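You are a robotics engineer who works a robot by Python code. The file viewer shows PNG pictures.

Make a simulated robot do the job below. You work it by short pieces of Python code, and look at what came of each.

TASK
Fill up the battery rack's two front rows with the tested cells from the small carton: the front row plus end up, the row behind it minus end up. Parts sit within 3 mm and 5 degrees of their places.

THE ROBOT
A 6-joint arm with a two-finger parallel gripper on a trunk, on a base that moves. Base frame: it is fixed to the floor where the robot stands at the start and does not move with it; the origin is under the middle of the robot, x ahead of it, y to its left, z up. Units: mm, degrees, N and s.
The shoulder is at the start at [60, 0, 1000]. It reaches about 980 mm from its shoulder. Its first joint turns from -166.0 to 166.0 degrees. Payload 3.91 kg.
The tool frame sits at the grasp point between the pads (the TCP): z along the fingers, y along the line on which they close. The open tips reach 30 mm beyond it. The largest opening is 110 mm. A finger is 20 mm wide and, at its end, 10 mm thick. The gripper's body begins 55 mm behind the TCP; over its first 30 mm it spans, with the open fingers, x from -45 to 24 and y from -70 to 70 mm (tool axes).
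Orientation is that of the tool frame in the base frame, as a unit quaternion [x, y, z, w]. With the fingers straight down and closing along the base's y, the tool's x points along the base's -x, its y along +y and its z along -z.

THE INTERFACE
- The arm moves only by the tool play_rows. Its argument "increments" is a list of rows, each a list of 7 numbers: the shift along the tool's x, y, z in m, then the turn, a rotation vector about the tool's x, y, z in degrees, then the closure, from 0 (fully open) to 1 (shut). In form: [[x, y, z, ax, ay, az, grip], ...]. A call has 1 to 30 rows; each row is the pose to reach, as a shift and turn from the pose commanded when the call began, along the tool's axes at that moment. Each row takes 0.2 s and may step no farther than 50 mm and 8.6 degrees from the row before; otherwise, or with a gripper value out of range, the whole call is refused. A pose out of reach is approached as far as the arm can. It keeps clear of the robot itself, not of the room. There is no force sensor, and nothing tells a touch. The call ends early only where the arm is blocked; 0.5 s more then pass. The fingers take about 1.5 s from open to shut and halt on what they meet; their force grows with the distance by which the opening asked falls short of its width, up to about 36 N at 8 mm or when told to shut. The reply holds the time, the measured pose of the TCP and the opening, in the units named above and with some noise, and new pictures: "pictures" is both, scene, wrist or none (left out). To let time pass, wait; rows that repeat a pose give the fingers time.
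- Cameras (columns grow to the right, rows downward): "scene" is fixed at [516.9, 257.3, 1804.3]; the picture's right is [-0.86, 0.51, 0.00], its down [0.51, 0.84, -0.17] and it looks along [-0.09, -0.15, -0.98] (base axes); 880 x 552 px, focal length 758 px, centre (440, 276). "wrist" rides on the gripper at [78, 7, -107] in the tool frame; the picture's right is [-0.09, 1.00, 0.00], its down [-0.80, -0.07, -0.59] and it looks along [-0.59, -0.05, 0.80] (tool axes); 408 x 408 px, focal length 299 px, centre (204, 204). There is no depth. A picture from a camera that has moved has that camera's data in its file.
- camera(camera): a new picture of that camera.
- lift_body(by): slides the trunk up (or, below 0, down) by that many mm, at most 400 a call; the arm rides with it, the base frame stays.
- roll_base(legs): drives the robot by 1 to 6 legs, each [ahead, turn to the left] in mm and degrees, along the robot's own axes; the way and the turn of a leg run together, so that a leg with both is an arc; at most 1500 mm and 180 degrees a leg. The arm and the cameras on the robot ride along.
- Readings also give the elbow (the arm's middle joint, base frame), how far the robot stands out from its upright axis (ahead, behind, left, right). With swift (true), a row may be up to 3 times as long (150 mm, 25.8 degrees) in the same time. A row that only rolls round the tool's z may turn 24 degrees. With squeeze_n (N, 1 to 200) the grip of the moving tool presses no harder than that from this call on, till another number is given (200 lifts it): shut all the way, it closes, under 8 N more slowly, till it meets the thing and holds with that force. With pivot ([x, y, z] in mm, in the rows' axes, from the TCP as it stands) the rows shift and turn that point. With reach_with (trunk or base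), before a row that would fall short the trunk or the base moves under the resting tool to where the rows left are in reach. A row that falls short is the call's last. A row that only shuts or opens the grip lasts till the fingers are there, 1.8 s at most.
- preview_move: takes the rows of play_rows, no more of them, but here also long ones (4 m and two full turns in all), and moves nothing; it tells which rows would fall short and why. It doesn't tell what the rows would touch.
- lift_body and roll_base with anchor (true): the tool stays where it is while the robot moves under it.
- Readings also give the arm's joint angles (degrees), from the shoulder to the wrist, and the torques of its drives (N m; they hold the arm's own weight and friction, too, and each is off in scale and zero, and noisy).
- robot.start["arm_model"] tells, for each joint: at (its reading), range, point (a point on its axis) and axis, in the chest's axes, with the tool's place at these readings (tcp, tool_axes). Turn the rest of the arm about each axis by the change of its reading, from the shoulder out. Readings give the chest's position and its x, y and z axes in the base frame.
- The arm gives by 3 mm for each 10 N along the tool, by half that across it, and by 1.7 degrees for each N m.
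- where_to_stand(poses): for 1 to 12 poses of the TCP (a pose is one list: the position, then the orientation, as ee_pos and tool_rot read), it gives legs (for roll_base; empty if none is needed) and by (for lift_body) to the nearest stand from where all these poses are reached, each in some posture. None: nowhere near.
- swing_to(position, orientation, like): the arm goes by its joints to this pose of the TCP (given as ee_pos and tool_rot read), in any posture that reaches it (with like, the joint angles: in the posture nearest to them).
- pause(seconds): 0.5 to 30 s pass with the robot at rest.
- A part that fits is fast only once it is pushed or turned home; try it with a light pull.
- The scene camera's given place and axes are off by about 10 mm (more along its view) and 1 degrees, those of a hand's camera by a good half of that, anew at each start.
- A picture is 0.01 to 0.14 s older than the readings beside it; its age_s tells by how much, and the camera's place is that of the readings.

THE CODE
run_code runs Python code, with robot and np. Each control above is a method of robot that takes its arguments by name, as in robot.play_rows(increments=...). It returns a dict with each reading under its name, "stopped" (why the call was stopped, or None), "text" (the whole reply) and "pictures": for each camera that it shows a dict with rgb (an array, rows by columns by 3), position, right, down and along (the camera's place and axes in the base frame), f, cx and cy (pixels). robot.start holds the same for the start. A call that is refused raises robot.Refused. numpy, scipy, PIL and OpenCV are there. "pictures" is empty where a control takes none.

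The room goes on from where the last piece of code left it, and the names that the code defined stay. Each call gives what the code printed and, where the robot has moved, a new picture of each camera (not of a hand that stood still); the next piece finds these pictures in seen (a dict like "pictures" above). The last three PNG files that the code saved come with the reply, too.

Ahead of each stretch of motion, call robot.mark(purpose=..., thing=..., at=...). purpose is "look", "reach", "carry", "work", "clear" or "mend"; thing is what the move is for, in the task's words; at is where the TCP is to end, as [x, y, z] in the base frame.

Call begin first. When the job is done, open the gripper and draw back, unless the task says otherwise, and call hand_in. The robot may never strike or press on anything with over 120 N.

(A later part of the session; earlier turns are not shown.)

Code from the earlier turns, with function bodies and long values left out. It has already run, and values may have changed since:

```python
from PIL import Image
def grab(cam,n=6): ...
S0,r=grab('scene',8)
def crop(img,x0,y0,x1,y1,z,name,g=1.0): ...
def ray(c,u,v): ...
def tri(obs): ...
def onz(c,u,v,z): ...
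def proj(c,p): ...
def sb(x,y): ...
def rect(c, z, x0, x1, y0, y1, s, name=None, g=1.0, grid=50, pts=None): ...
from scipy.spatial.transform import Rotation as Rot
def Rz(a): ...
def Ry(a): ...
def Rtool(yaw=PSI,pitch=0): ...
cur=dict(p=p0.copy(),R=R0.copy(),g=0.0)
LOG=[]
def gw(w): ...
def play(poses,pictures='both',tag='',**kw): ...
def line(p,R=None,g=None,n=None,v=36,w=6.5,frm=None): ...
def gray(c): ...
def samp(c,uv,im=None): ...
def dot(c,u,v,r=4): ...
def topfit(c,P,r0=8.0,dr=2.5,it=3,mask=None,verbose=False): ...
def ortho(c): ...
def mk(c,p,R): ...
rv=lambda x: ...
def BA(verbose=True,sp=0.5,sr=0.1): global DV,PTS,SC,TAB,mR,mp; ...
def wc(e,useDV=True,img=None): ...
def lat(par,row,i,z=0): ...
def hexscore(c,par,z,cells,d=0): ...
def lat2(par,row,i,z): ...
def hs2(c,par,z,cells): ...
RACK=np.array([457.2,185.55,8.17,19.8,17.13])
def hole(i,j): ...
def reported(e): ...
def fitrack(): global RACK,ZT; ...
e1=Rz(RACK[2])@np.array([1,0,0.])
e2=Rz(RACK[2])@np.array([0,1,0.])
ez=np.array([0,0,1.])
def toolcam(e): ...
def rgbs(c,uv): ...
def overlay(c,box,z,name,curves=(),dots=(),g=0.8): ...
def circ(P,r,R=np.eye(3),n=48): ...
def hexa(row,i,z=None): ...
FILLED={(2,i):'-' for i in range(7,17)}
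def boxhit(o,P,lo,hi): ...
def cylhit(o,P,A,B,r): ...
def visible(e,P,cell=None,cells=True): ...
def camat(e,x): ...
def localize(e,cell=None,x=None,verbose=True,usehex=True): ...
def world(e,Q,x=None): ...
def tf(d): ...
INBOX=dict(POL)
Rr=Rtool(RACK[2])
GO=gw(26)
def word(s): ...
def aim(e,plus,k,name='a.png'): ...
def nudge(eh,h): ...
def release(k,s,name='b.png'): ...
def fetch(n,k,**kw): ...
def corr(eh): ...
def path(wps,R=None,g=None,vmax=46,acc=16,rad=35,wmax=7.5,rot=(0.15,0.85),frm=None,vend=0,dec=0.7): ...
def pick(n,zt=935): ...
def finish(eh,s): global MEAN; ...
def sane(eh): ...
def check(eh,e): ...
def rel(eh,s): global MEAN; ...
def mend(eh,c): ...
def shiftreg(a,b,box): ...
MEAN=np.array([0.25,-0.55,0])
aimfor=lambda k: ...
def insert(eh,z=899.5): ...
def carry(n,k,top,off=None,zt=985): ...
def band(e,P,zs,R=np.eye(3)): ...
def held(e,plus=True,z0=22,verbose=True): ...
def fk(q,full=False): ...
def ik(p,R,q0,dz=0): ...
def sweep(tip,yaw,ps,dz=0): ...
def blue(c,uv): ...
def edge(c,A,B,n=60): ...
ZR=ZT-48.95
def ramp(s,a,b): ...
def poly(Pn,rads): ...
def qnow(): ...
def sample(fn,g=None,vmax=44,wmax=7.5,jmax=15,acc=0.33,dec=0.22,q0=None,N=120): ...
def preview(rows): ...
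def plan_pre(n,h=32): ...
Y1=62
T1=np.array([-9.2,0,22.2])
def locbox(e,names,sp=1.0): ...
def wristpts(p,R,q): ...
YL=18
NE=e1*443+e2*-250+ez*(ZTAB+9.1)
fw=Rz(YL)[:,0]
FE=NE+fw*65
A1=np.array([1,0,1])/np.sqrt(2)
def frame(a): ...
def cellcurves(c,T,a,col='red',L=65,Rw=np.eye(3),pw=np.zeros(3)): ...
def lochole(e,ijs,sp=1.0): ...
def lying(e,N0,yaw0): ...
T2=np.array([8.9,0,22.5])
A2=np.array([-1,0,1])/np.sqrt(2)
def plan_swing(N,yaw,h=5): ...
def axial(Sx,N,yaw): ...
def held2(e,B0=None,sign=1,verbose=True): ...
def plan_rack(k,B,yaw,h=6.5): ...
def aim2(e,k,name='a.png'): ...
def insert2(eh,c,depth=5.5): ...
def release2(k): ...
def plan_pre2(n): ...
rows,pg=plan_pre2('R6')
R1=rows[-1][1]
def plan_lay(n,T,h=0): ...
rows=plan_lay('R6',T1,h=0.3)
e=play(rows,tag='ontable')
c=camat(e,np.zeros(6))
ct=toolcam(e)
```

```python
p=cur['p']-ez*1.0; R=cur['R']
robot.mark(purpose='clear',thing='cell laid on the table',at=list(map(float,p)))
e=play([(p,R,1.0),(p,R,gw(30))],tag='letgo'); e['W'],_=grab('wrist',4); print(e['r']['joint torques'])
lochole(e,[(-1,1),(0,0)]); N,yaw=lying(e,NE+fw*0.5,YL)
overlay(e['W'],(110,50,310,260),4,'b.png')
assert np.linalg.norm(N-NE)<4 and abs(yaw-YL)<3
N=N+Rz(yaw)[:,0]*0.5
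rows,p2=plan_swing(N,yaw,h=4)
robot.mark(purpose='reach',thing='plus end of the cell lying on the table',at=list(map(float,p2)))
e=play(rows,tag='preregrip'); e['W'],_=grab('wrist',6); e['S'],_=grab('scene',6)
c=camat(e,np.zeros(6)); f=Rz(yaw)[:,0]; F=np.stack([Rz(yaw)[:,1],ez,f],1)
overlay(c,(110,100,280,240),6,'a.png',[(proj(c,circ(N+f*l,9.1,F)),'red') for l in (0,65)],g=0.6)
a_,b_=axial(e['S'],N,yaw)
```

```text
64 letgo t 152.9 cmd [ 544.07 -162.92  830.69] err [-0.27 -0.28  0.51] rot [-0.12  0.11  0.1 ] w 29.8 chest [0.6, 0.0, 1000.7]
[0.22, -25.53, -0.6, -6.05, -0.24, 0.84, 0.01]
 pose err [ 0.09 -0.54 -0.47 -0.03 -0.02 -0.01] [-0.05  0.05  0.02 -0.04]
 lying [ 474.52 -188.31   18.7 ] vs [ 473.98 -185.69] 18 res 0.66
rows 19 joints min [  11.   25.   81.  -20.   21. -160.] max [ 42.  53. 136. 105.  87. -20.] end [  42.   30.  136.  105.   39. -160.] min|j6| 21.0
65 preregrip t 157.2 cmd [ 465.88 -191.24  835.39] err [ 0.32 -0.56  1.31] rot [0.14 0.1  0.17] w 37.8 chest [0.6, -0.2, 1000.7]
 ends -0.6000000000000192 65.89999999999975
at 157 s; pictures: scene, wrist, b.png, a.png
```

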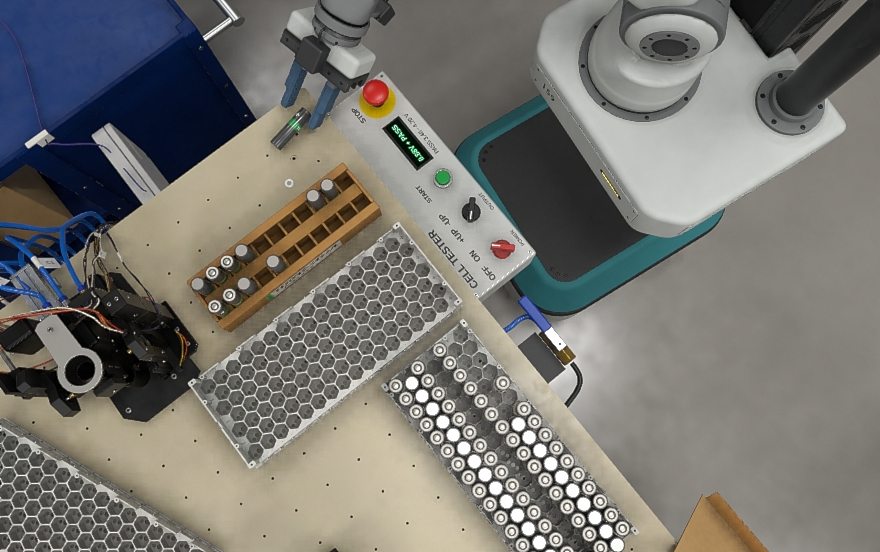

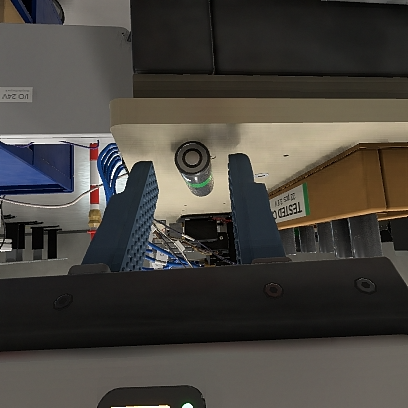

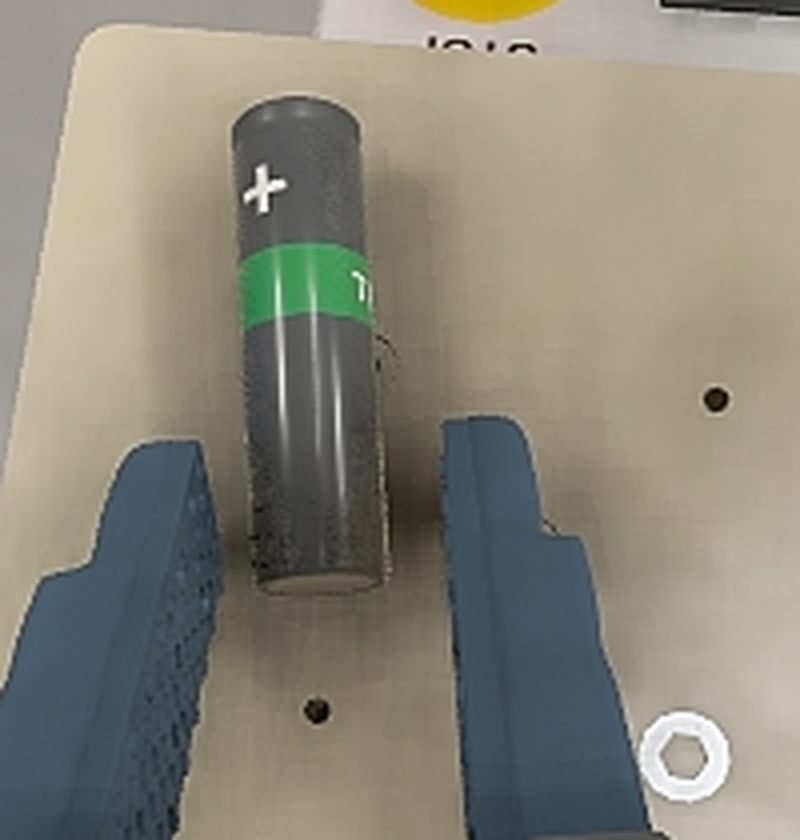

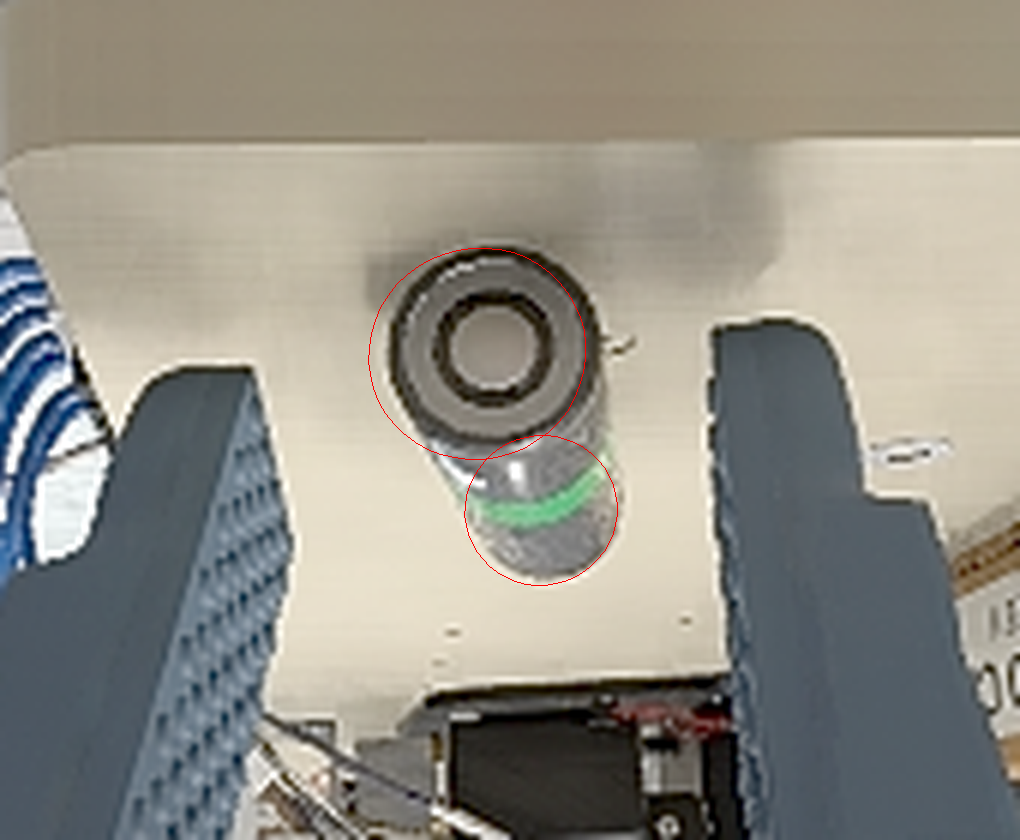

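```python
N=N+Rz(yaw)[:,1]*1.0+Rz(yaw)[:,0]*0.1; yaw-=0.6
R2=Rtool(yaw,-45); p2=N-R2@T2
e=play(line(p2,R2,n=3)+[(p2,R2,gw(38)),(p2,R2,1.0)],tag='regrip'); e['W'],_=grab('wrist',8); print(e['r']['joint torques'])
P2,B2,pts=held2(e); ct=toolcam(e)
overlay(ct,(130,110,260,240),7,'a.png',cellcurves(ct,T2,A2),[(proj(ct,pts),'yellow')],g=0.6)
```

```text
66 regrip t 158.6 cmd [ 465.63 -190.16  831.39] err [ 0.87  0.46 -0.99] rot [0.14 0.15 0.14] w 17.2 chest [0.5, 0.0, 1000.7]
[0.33, -16.4, -0.56, -3.57, 0.14, 0.89, 0.03]
 cell frame: top [ 0.35 -0.17  0.  ] 7.65 foot [ 0.47 -0.75 65.  ] n 32 res 0.1
at 159 s; pictures: scene, wrist, a.png
```

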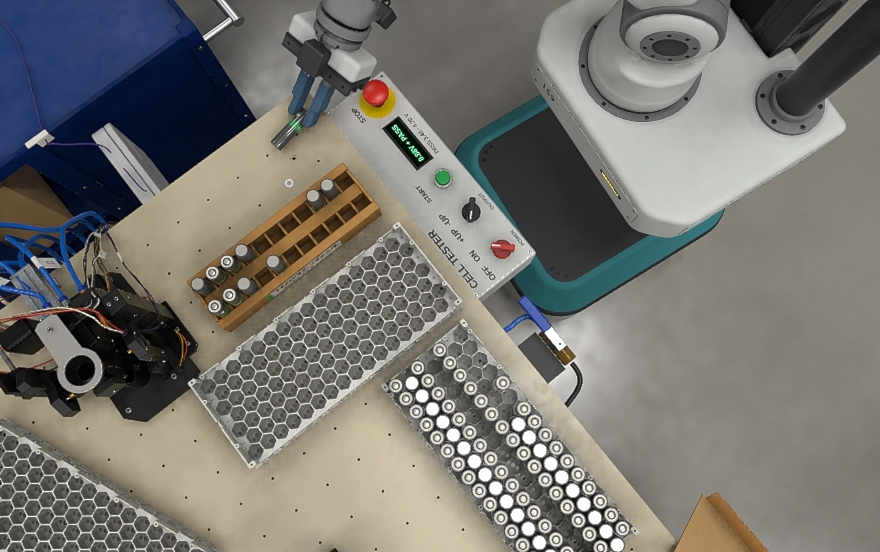

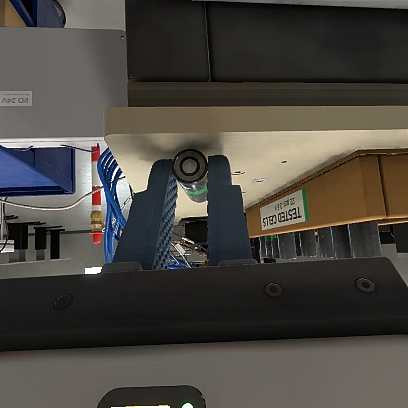

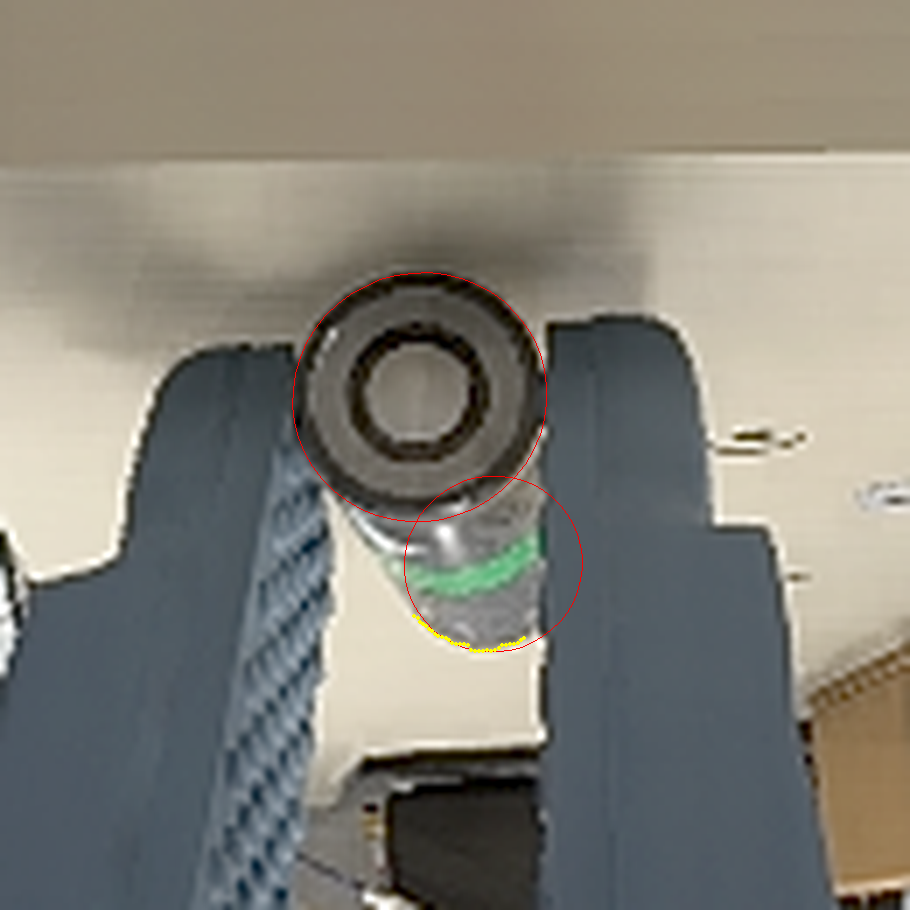

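```python
MEANV=MEAN.copy(); MEAN=np.array([-0.45,-0.05,0])
rows=plan_rack((1,3),B2+np.array([0,0.3,0]),yaw,h=6.5)
print(min((p+R@B2)[2] for p,R,g in rows if -100<(p+R@B2)[1]<175))
robot.mark(purpose='carry',thing='turned-over cell to the front row of the battery rack',at=list(map(float,rows[-1][0]-ez*12)))
e=play(rows,tag='tilthover3'); eh=aim2(e,(1,3))
```

```text
rows 24 joints min [ -24.    5.   85.   -3.   32. -162.] max [ 41.  44. 137. 107. 100.  13.] end [-24.  44.  87.  11.  93.  12.] min|j6| 32.0
902.4572607964587
67 tilthover3 t 163.7 cmd [473.6  227.65 900.97] err [-0.9   0.75 -1.57] rot [-0.19 -0.11 -0.12] w 17.2 chest [0.6, 0.1, 1000.7]
 cell frame: top [ 0.09 -0.15  0.  ] 7.57 foot [ 0.22 -0.26 65.  ] n 32 res 0.09
 pose err [-0.01 -0.74 -0.38 -0.13 -0.29 -0.  ] tops 6 0.08 walls 9 0.07
 foot off [ 0.94 -0.78  6.01] top off [ 0.77 -0.48 71.01]
at 164 s; pictures: scene, wrist, a.png
```

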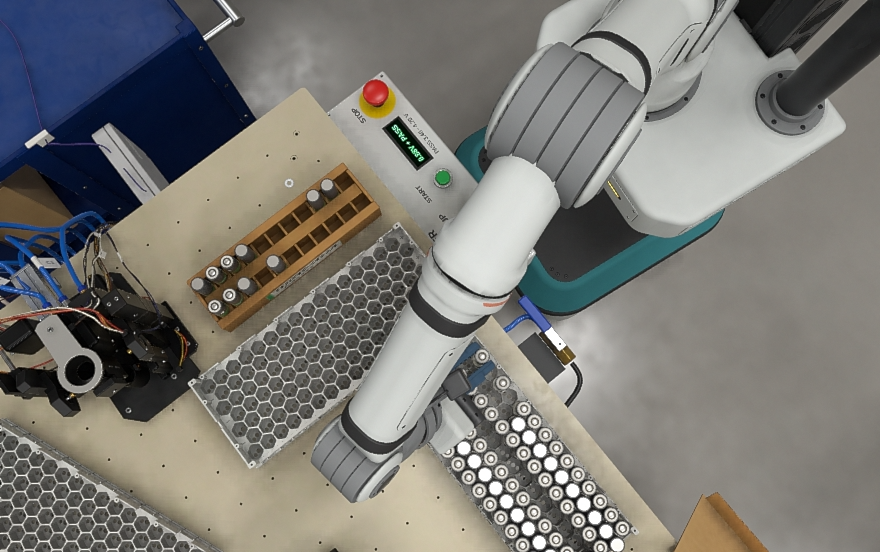

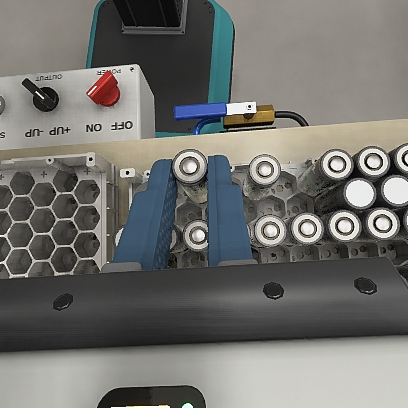

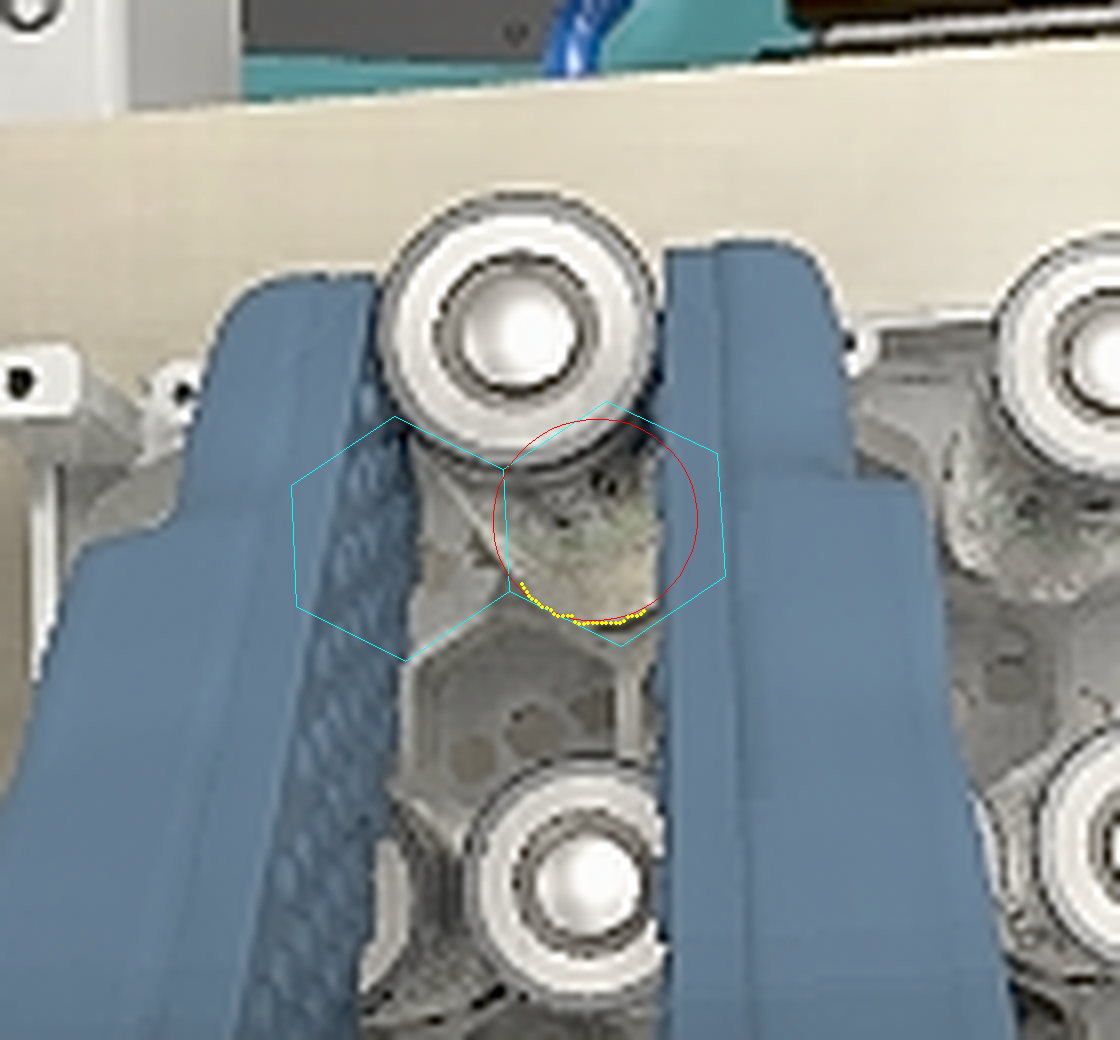

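```python
e=play(line(cur['p']-e1*0.8+e2*0.4-ez*3,n=3),tag='nudge'); eh=aim2(e,(1,3))
d=tf(eh['d'])
if np.hypot(d[0]+0.15,d[1])<0.7:
    ei=insert2(eh,(-0.15-d[0])*e1*0.9-d[1]*e2*0.7)
    if ei['d'][2]<-4 and abs(ei['r']['joint torques'][1]-eh['r']['joint torques'][1])<2.5: release2((1,3))
```

```text
68 nudge t 164.7 cmd [472.75 227.94 897.97] err [-0.15 -0.74 -0.87] rot [-0.19 -0.11 -0.12] w 17.2 chest [0.6, 0.0, 1000.7]
 cell frame: top [ 0.07 -0.14  0.  ] 7.59 foot [ 0.25 -0.44 65.  ] n 30 res 0.11
 pose err [-0.38 -0.92 -0.63 -0.13 -0.29 -0.  ] tops 6 0.08 walls 9 0.06
 foot off [-0.28 -0.69  2.77] top off [-0.41 -0.19 67.77]
at 165 s; pictures: scene, wrist, a.png
```

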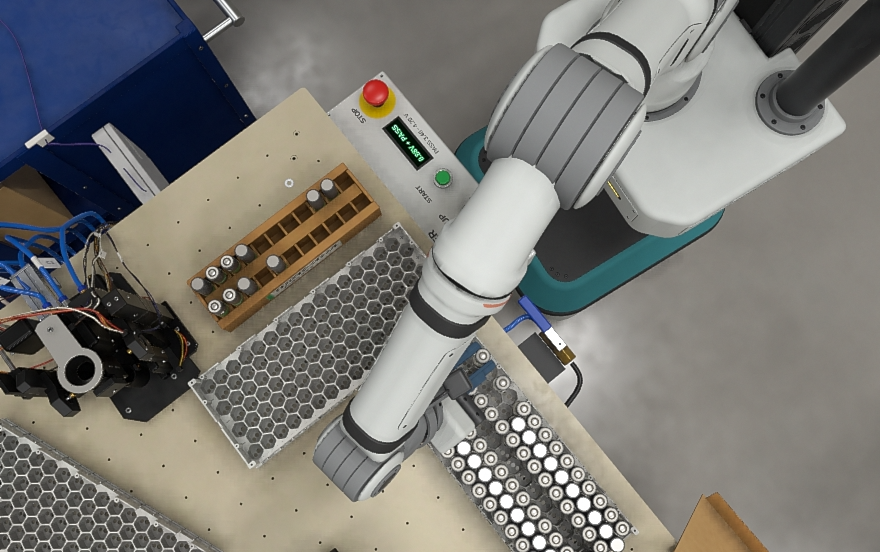

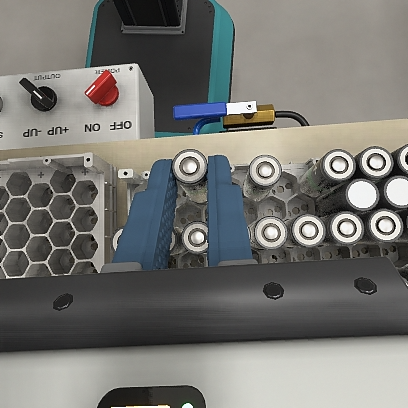

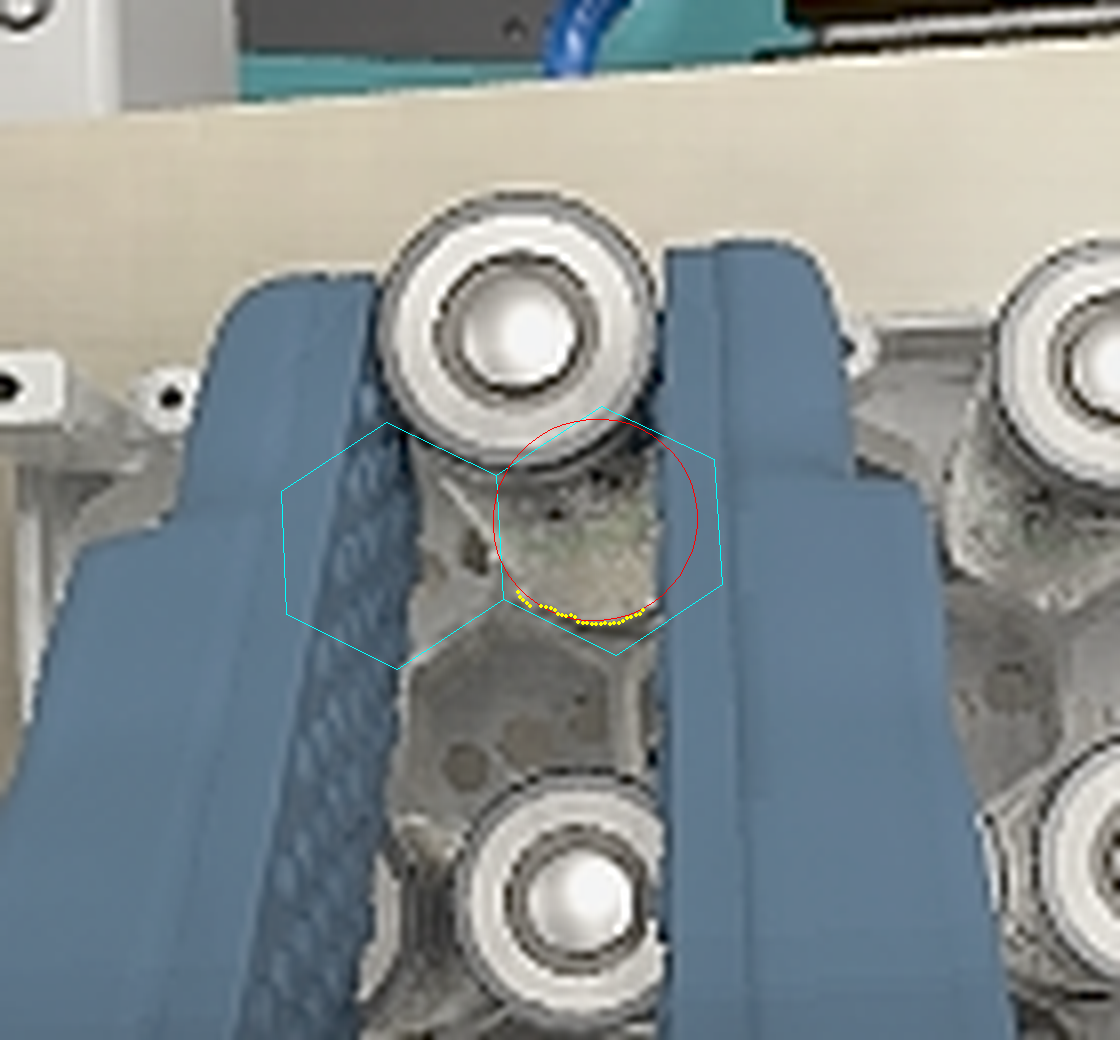

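```python
ei=insert2(eh,0.15*e1+0.62*e2)
if ei['d'][2]<-4 and abs(ei['r']['joint torques'][1]-eh['r']['joint torques'][1])<2.5: release2((1,3))
```

```text
69 insert t 165.6 cmd [472.82 228.57 889.7 ] err [0.28 0.03 4.1 ] rot [-0.05  0.01 -0.06] w 17.2 chest [0.1, -0.3, 1001.0]
 pose err [ 0.82 -0.46  4.06 -0.14 -0.14 -0.01] tops 5 0.09 walls 9 0.06
 foot off [ 0.93  0.25 -0.76] [0.41, -23.85, -0.56, -6.37, 0.18, 0.95, 0.0] [-1.21, -17.56, -0.67, -4.56, 0.09, -0.84, 0.06]
at 166 s; pictures: scene, wrist
```

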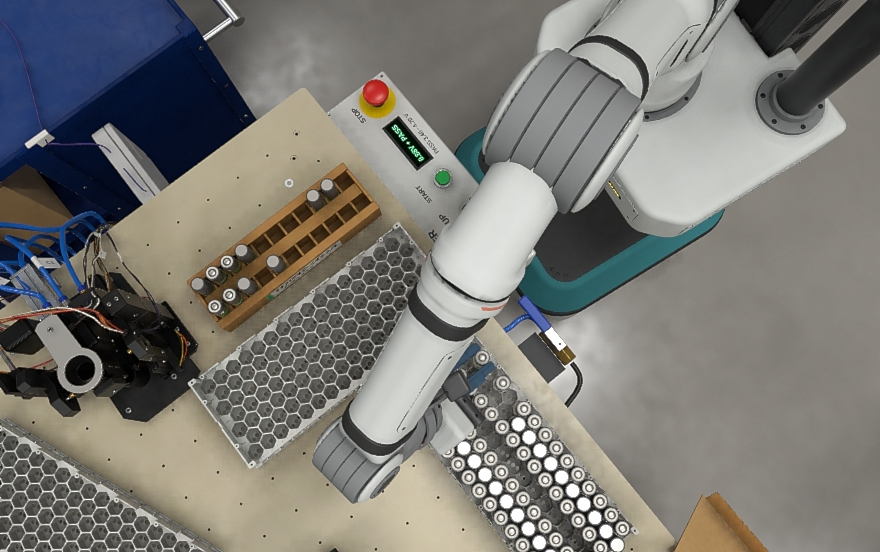

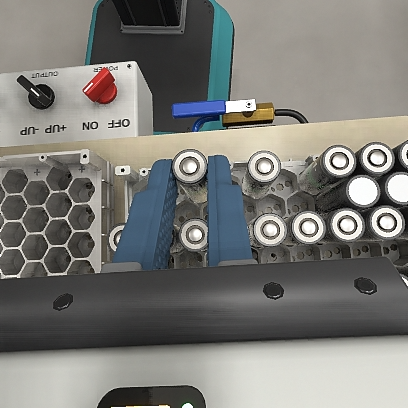

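```python
ei['W'],_=grab('wrist',16)
P,B,pts=held2(ei,sign=-1); print(tf(world(ei,B)-lat(RACK,1,3,ZR)),tf(world(ei,P)-lat(RACK,1,3,ZR)))
ims=[]
for e,k in ((LOG[68],(1,3)),(ei,(1,3)),(LOG[59],(1,5)),(LOG[60],(1,5))):
    c=camat(e,e['x']); ims.append(overlay(e['W'],(172,172,216,222),16,None,[(proj(c,hexa(*k)),'cyan')],g=1.0))
I=Image.new('RGB',(704*2,1600)); [I.paste(m,(704*(i%2),800*(i//2))) for i,m in enumerate(ims)]; I.resize((1056,1200),Image.LANCZOS).save('a.png')
```

```text
cell frame: top [ 0.08 -0.14  0.  ] 7.58 foot [ 0.27 -0.35 65.  ] n 32 res 0.13
[ 0.91  0.34 -0.76] [ 0.96  0.72 64.24]
at 166 s; pictures: a.png
```

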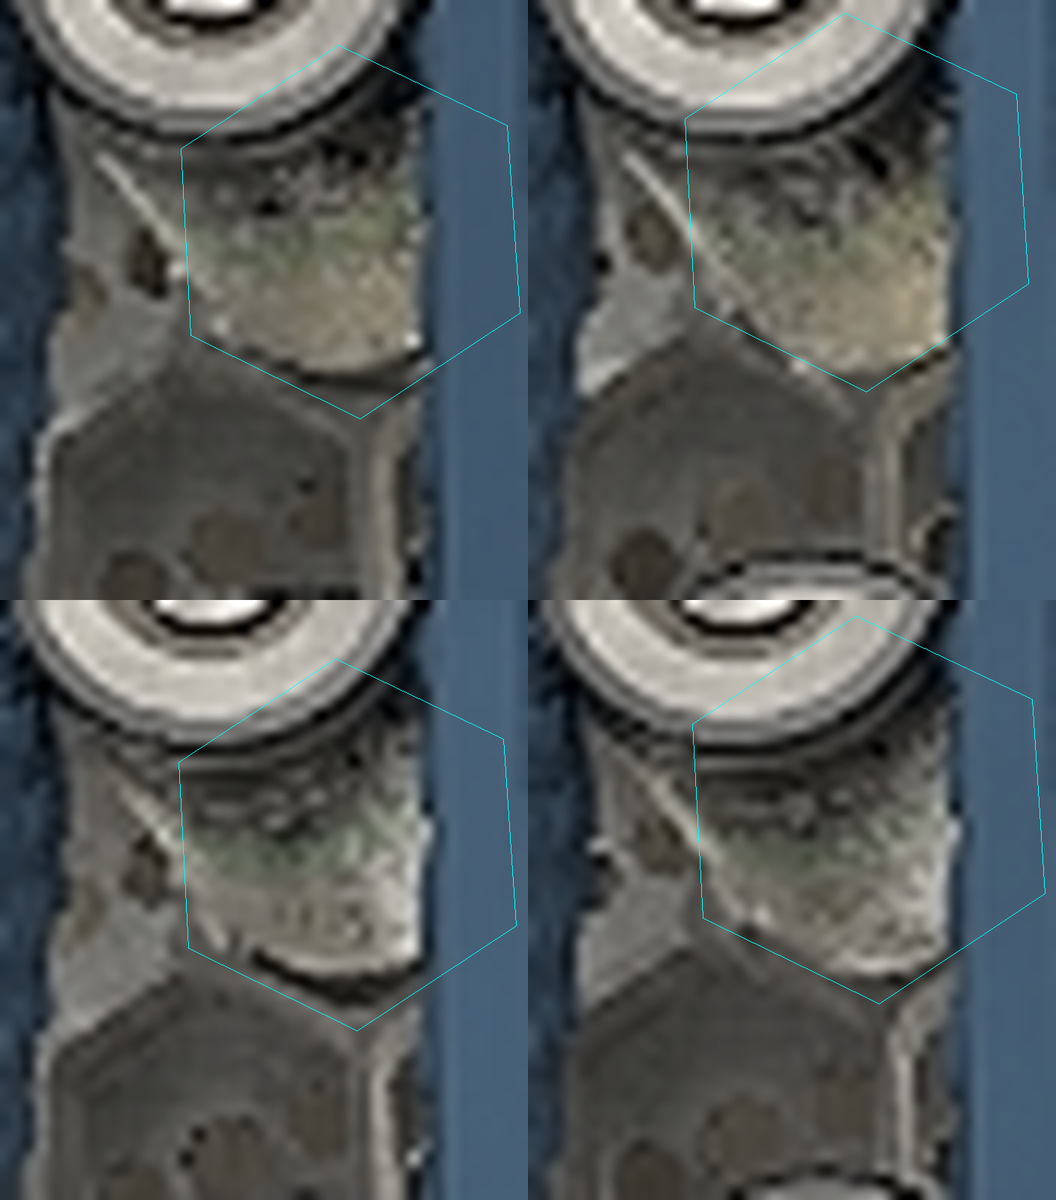

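```python
robot.mark(purpose='mend',thing='turned-over cell caught on the pocket rim',at=[472.4,228.2,889.7])
p=cur['p'].copy(); c_=-0.45*e1-0.3*e2; R=cur['R']
e=play([(p+ez*3.5,R,1.0),(p+ez*6.5+c_*0.6,R,1.0),(p+ez*7+c_,R,1.0)],tag='ease'); eh=aim2(e,(1,3))
```

```text
70 ease t 166.4 cmd [472.41 228.21 896.7 ] err [ 0.09  0.59 -0.1 ] rot [-0.14 -0.21 -0.01] w 17.2 chest [0.6, 0.0, 1000.7]
 cell frame: top [ 0.11 -0.13  0.  ] 7.6 foot [-0.09 -0.22 65.  ] n 32 res 0.14
 pose err [ 0.48 -1.09  0.39 -0.13 -0.38 -0.06] tops 6 0.08 walls 10 0.28
 foot off [ 0.7  -0.43  2.48] top off [ 0.1  -0.13 67.48]
at 166 s; pictures: scene, wrist, a.png
```

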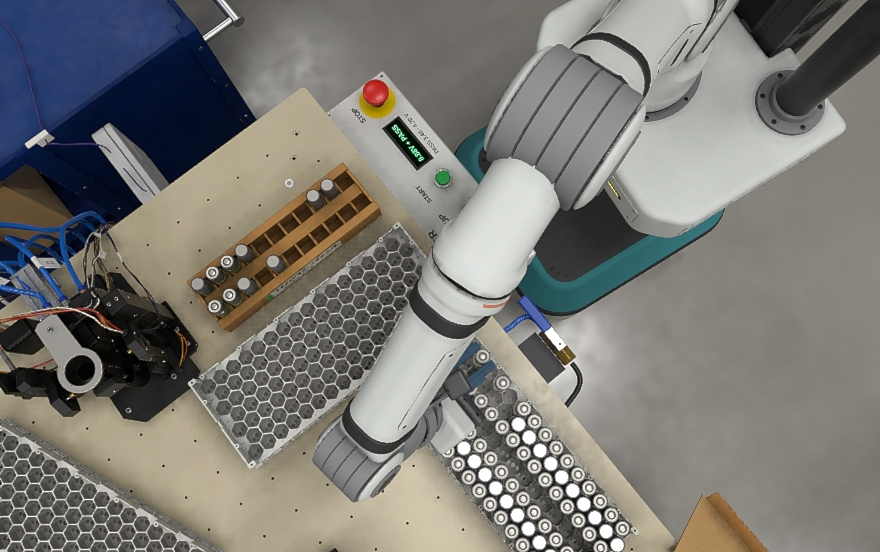

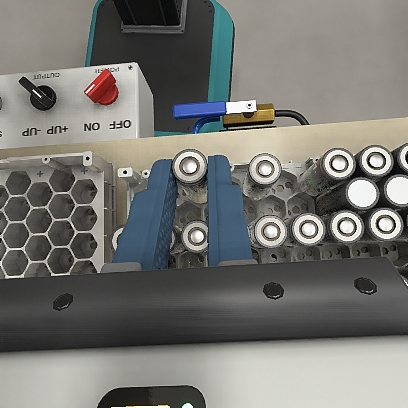

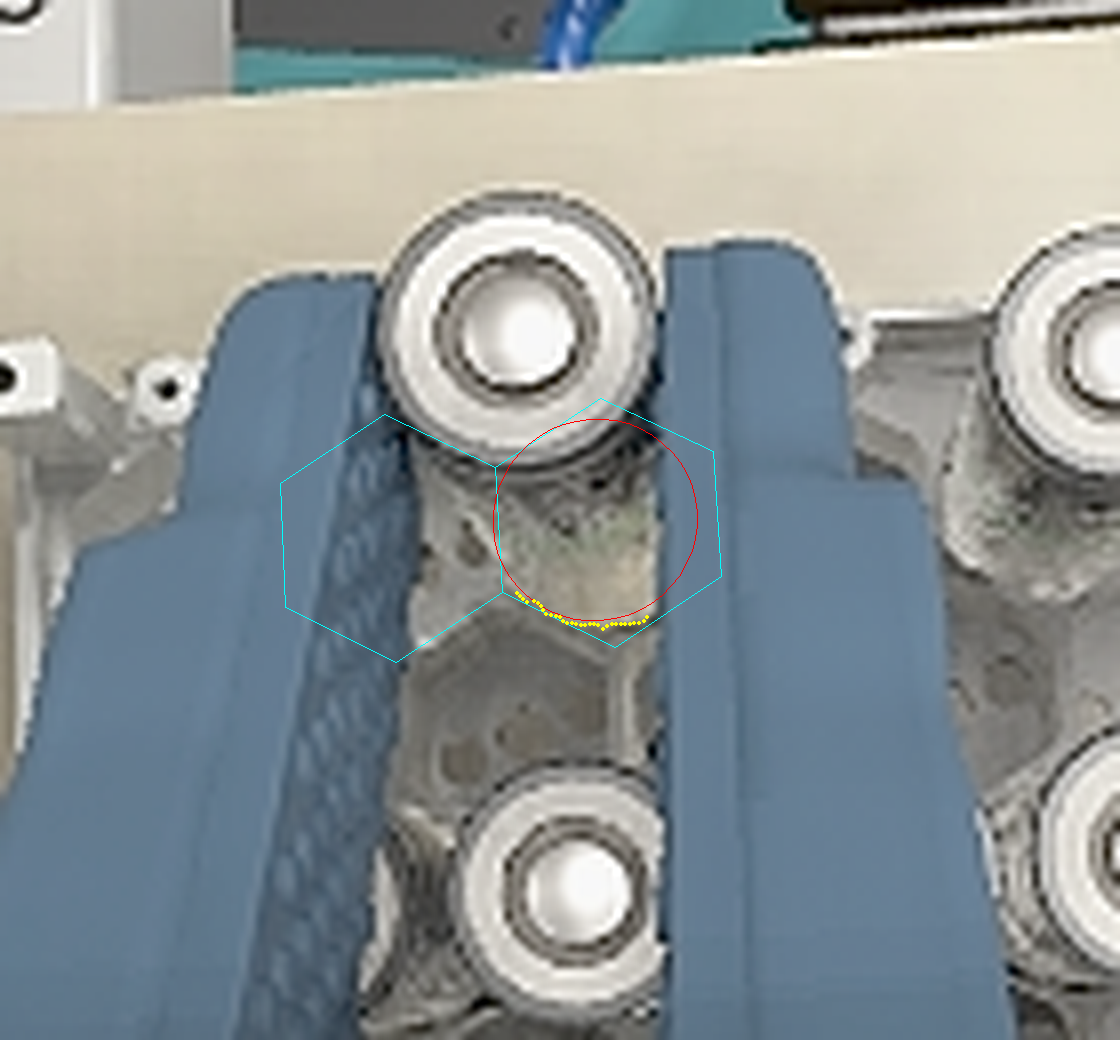

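```python
r=robot.pause(seconds=0.8); e=dict(tag='settle',p=cur['p'].copy(),R=cur['R'].copy(),g=cur['g'],r=r); LOG.append(e); eh=aim2(e,(1,3))
```

```text
cell frame: top [ 0.12 -0.14  0.  ] 7.59 foot [-0.08 -0.26 65.  ] n 32 res 0.11
 pose err [ 0.7  -0.87  0.17 -0.15 -0.31 -0.06] tops 6 0.08 walls 8 0.07
 foot off [ 0.84 -0.29  2.29] top off [ 0.33  0.04 67.29]
at 167 s; pictures: scene, wrist, a.png
```

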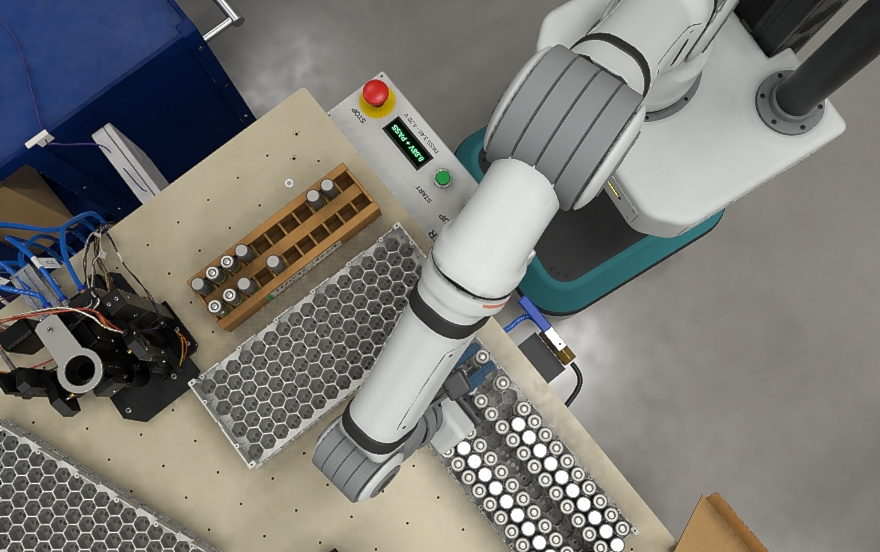

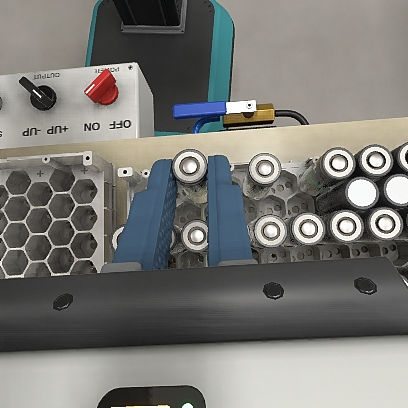

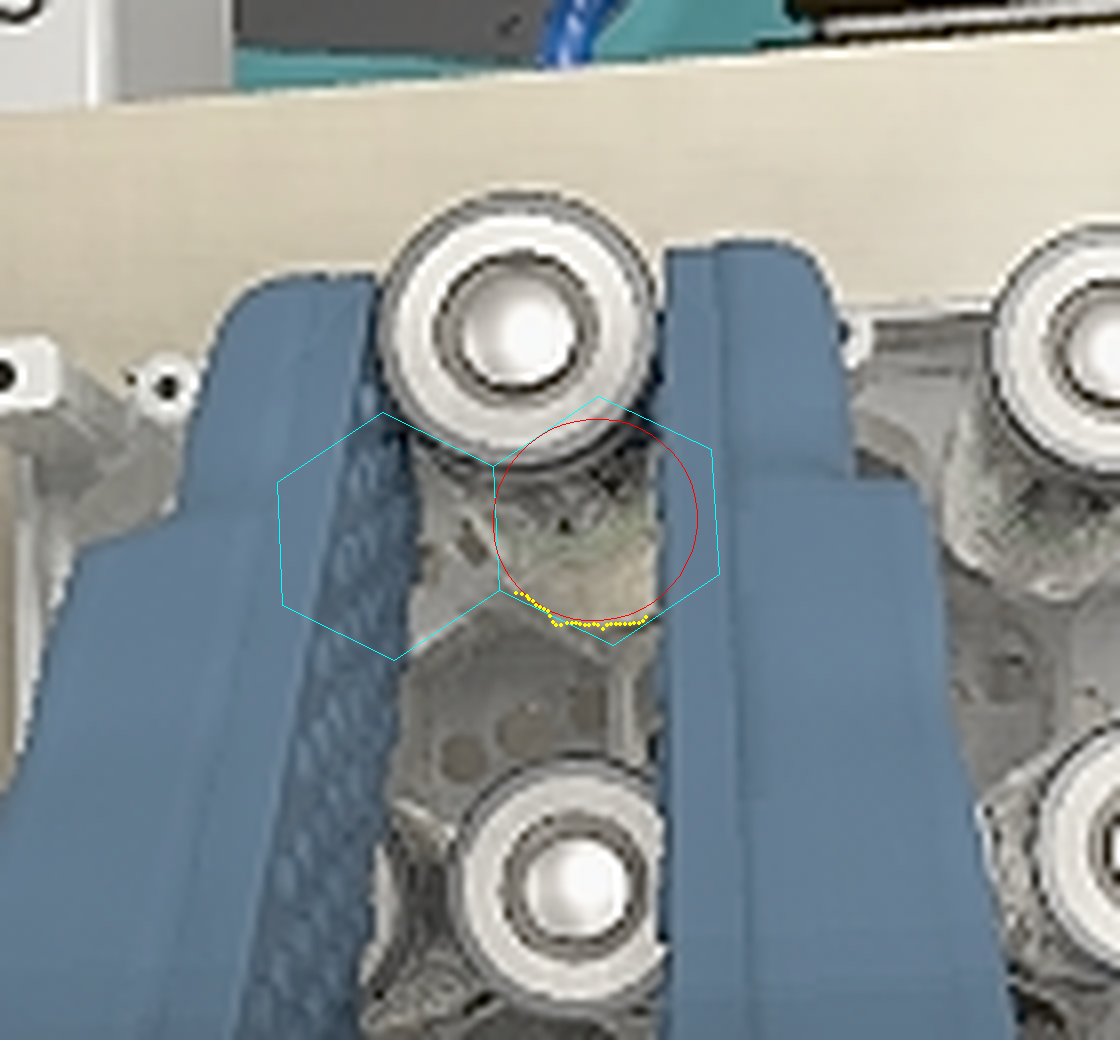

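```python
e=play(line(cur['p']-e1*0.8+e2*0.25-ez*1.0,n=3),tag='nudge'); eh=aim2(e,(1,3))
d=tf(eh['d'])
if np.hypot(d[0]+0.2,d[1])<0.55:
    ei=insert2(eh,(-0.2-d[0])*e1*0.8-d[1]*e2*0.7,depth=5.2)
    if ei['d'][2]<-4 and abs(ei['r']['joint torques'][1]-eh['r']['joint torques'][1])<2.5: release2((1,3))
```

```text
72 nudge t 168.0 cmd [471.59 228.35 895.7 ] err [ 0.01 -0.45 -0.1 ] rot [-0.09 -0.1  -0.16] w 17.2 chest [0.6, 0.0, 1000.7]
 cell frame: top [ 0.12 -0.14  0.  ] 7.59 foot [-0.04 -0.25 65.  ] n 30 res 0.05
 pose err [ 0.45 -1.17  1.17 -0.2  -0.4  -0.08] tops 6 0.1 walls 11 0.3
 foot off [-0.17 -0.37  2.25] top off [-0.75  0.03 67.25]
73 insert t 169.0 cmd [471.53 228.6  888.24] err [-0.23 -0.7   0.06] rot [-0.19 -0.11 -0.12] w 17.2 chest [0.5, -0.1, 1000.7]
 pose err [ 0.39 -1.05  0.75 -0.25 -0.33 -0.04] tops 5 0.1 walls 9 0.08
 foot off [-0.34 -0.05 -5.58] [0.35, -23.72, -0.51, -6.29, 0.16, 0.91, -0.02] [-0.9, -23.39, -0.55, -7.25, 0.45, 0.58, 0.0]
74 open t 169.9 cmd [471.53 228.6  888.24] err [-0.73 -0.2  -0.34] rot [ 0.02 -0.35  0.05] w 25.8 chest [0.6, 0.0, 1000.7]
 pose err [-0.09 -0.41  0.08 -0.09 -0.54 -0.03] tops 6 0.09 walls 12 0.07
 seated [-0.03  0.13  0.  ] 7.59 0.12
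at 170 s; pictures: scene, wrist, a.png, b.png
```

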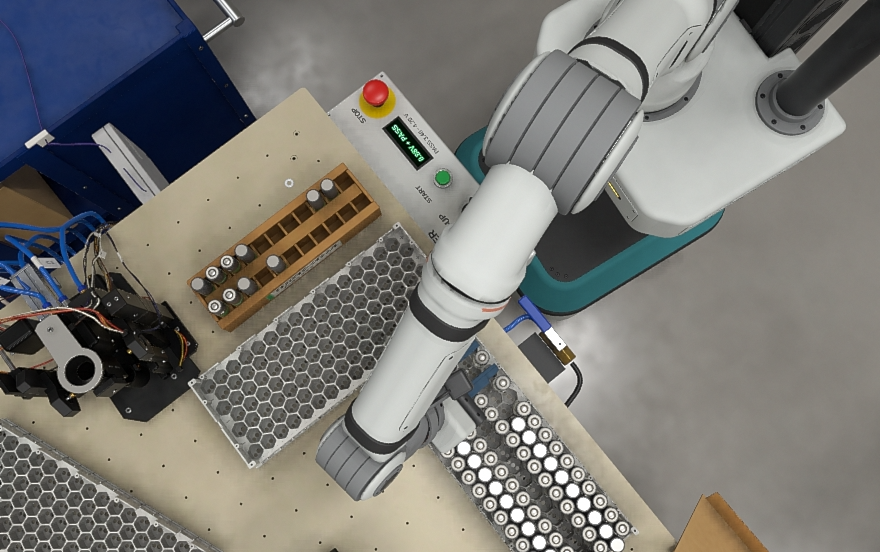

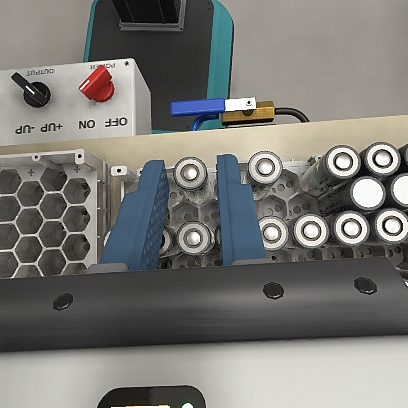

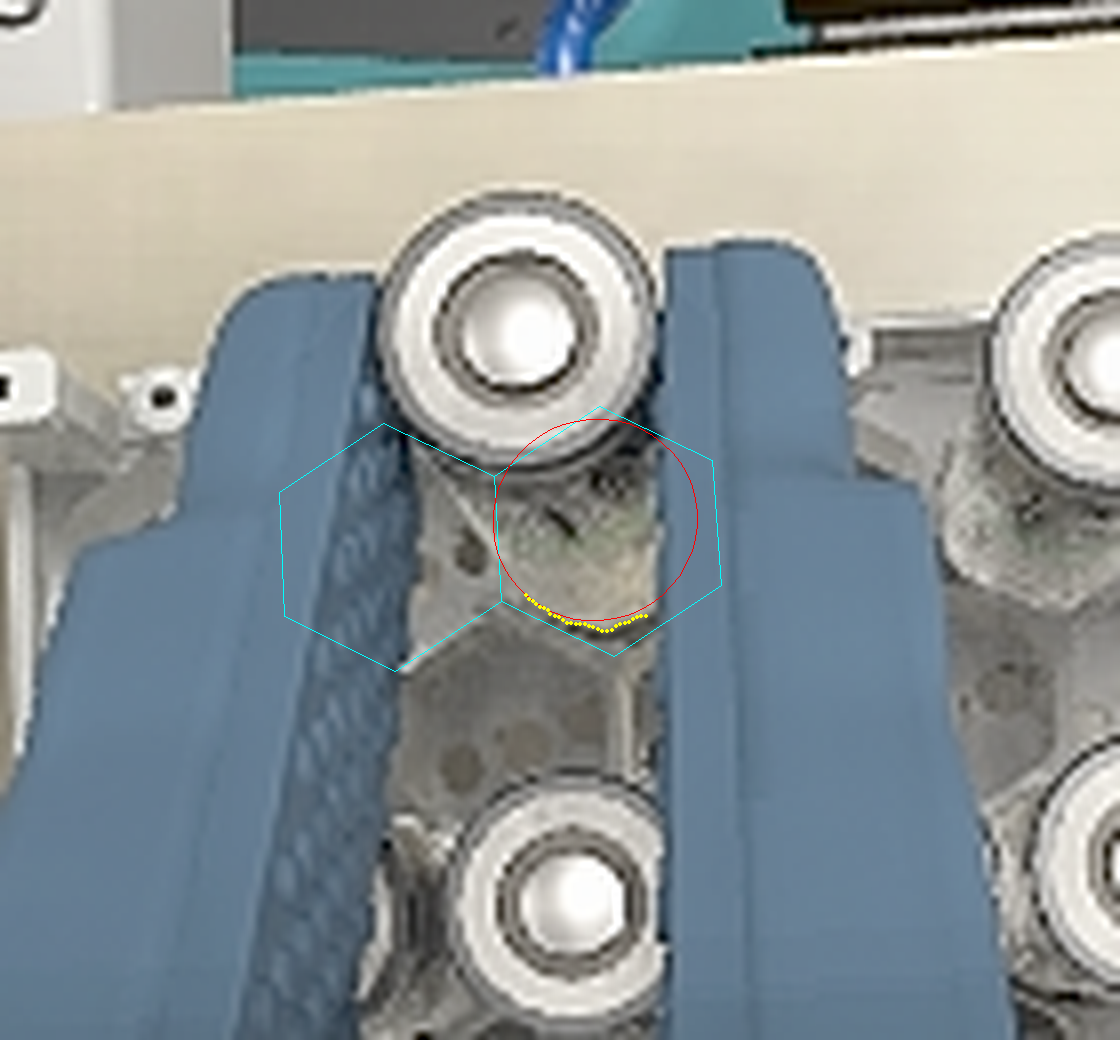

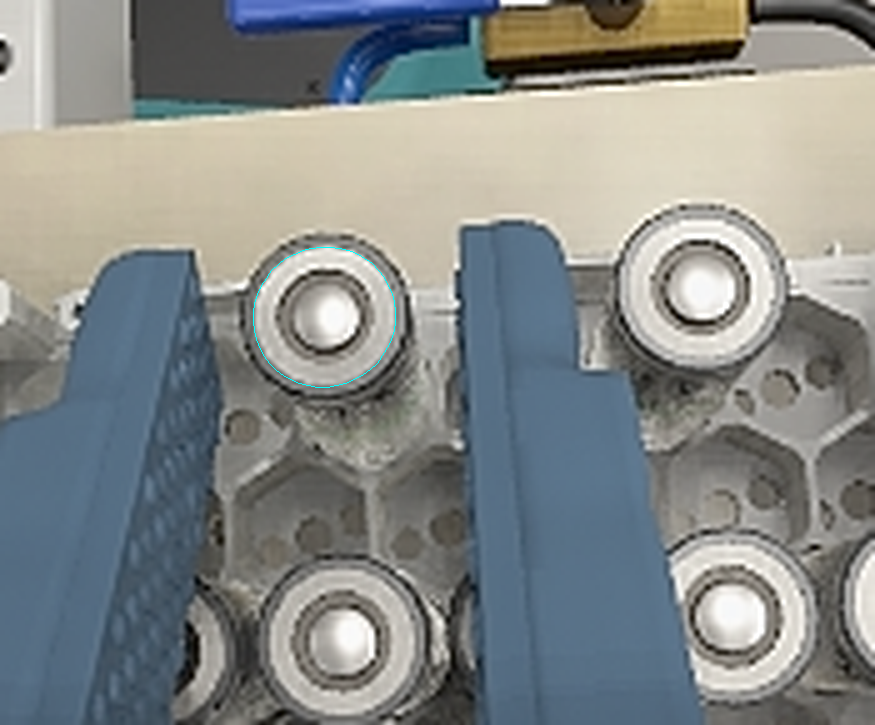

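```python
c51=camat(LOG[51],LOG[51]['x']); c62=camat(LOG[62],np.zeros(6)); c52=camat(LOG[52],np.zeros(6))
for a in [(84,497),(160,620),(75,582),(192,520),(192,640),(75,700)]:
    d=ray(c51,a[0]/6,150+a[1]/6); 
    print(a,[ (b,*tri([(c51,a[0]/6,150+a[1]/6),(SC,b[0]/4,130+b[1]/4)])) for b in [(708,795),(752,855),(785,860),(648,772)] if tri([(c51,a[0]/6,150+a[1]/6),(SC,b[0]/4,130+b[1]/4)])[1][0]<4])
def handcurves(c,p,R):
    out=[]
    for (x0,x1,yy,z0,z1),col in (((-22,24,60,-55,-100),'lime'),((-45,-22,17,-55,-90),'red')):
        for z in (z0,z1): out.append((proj(c,p+np.array([[x0,-yy,z],[x0,yy,z],[x1,yy,z],[x1,-yy,z],[x0,-yy,z]])@R.T),col))
    for z in (-110,-170,-240): out.append((proj(c,p+circ(np.array([0,0,z]),42)@R.T),'yellow'))
    return out
cv=handcurves(SC,PTS['L11']+ez*18.8,Rr)+handcurves(SC,PTS['R11']+ez*18.8,Rr)
overlay(S0,(0,180,290,450),4.5,'a.png',cv,g=0.5)
ims=[overlay(LOG[51]['W'],(0,130,120,290),5,None,handcurves(c51,PTS['L11']+ez*18.8,Rr)[:4],g=0.5),overlay(LOG[62]['W'],(0,130,120,290),5,None,handcurves(c62,PTS['L11']+ez*18.8,Rr)[:4],g=0.5)]
I=Image.new('RGB',(1200,800)); I.paste(ims[0],(0,0)); I.paste(ims[1],(600,0)); I.save('b.png')
ZG=886.78-PTS['L1'][2]; print(ZG)
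FS=dict(FILLED)
for i in (27,37,44,48):
    e=LOG[i]; old=tf(e['d']); k=e['k']; FILLED={q:s for q,s in FS.items() if q[0]>1 or q[1]>k[1]}
    P,B,_=held(e,True,ZG); e2_=dict(e); localize(e2_,(P,B)); print(old,tf(world(e2_,B)-lat(RACK,*k,ZR)))
FILLED=FS
```

```text
(84, 497) [((648, 772), array([756.38,  -6.68, 902.8 ]), array([0.8, 0.8]))]
(160, 620) [((648, 772), array([750.31,   0.56, 923.  ]), array([0.6, 0.6]))]
(75, 582) [((648, 772), array([754.53,  -5.7 , 915.  ]), array([3.5, 3.5]))]
(192, 520) [((708, 795), array([745.08,   6.96, 906.16]), array([3.7, 3.7]))]
(192, 640) [((648, 772), array([748.49,   3.04, 926.91]), array([2.1, 2.1]))]
(75, 700) []
18.83790772088787
 held top [-0.36  0.03 18.84] r 7.87 bottom [ 0.82  0.57 83.84] res 0.24
 pose err [-0.56 -1.08 -0.21  0.22 -0.14 -0.07] tops 19 0.13 walls 46 0.06
[-0.07  0.09  6.48] [3.   0.06 6.5 ]
 held top [ 1.61 -0.18 18.84] r 7.52 bottom [ 0.9  -0.32 83.84] res 0.09
 pose err [-0.25 -0.45  0.01  0.2  -0.04 -0.02] tops 20 0.14 walls 63 0.06
[0.02 0.4  6.69] [-0.    0.45  6.71]
 held top [ 1.66 -0.26 18.84] r 7.53 bottom [ 1.41  0.46 83.84] res 0.1
 pose err [-0.46 -0.68 -0.66  0.15  0.1   0.02] tops 20 0.12 walls 69 0.06
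[-0.68  0.5   5.53] [-0.68  0.5   5.55]
 held top [ 1.62 -0.14 18.84] r 7.5 bottom [ 1.17  0.52 83.84] res 0.1
 pose err [ 0.39  0.53  0.49  0.09  0.13 -0.03] tops 21 0.12 walls 59 0.08
[ 0.18  1.58 17.69] [ 0.18  1.57 17.7 ]
at 170 s; pictures: a.png, b.png
```

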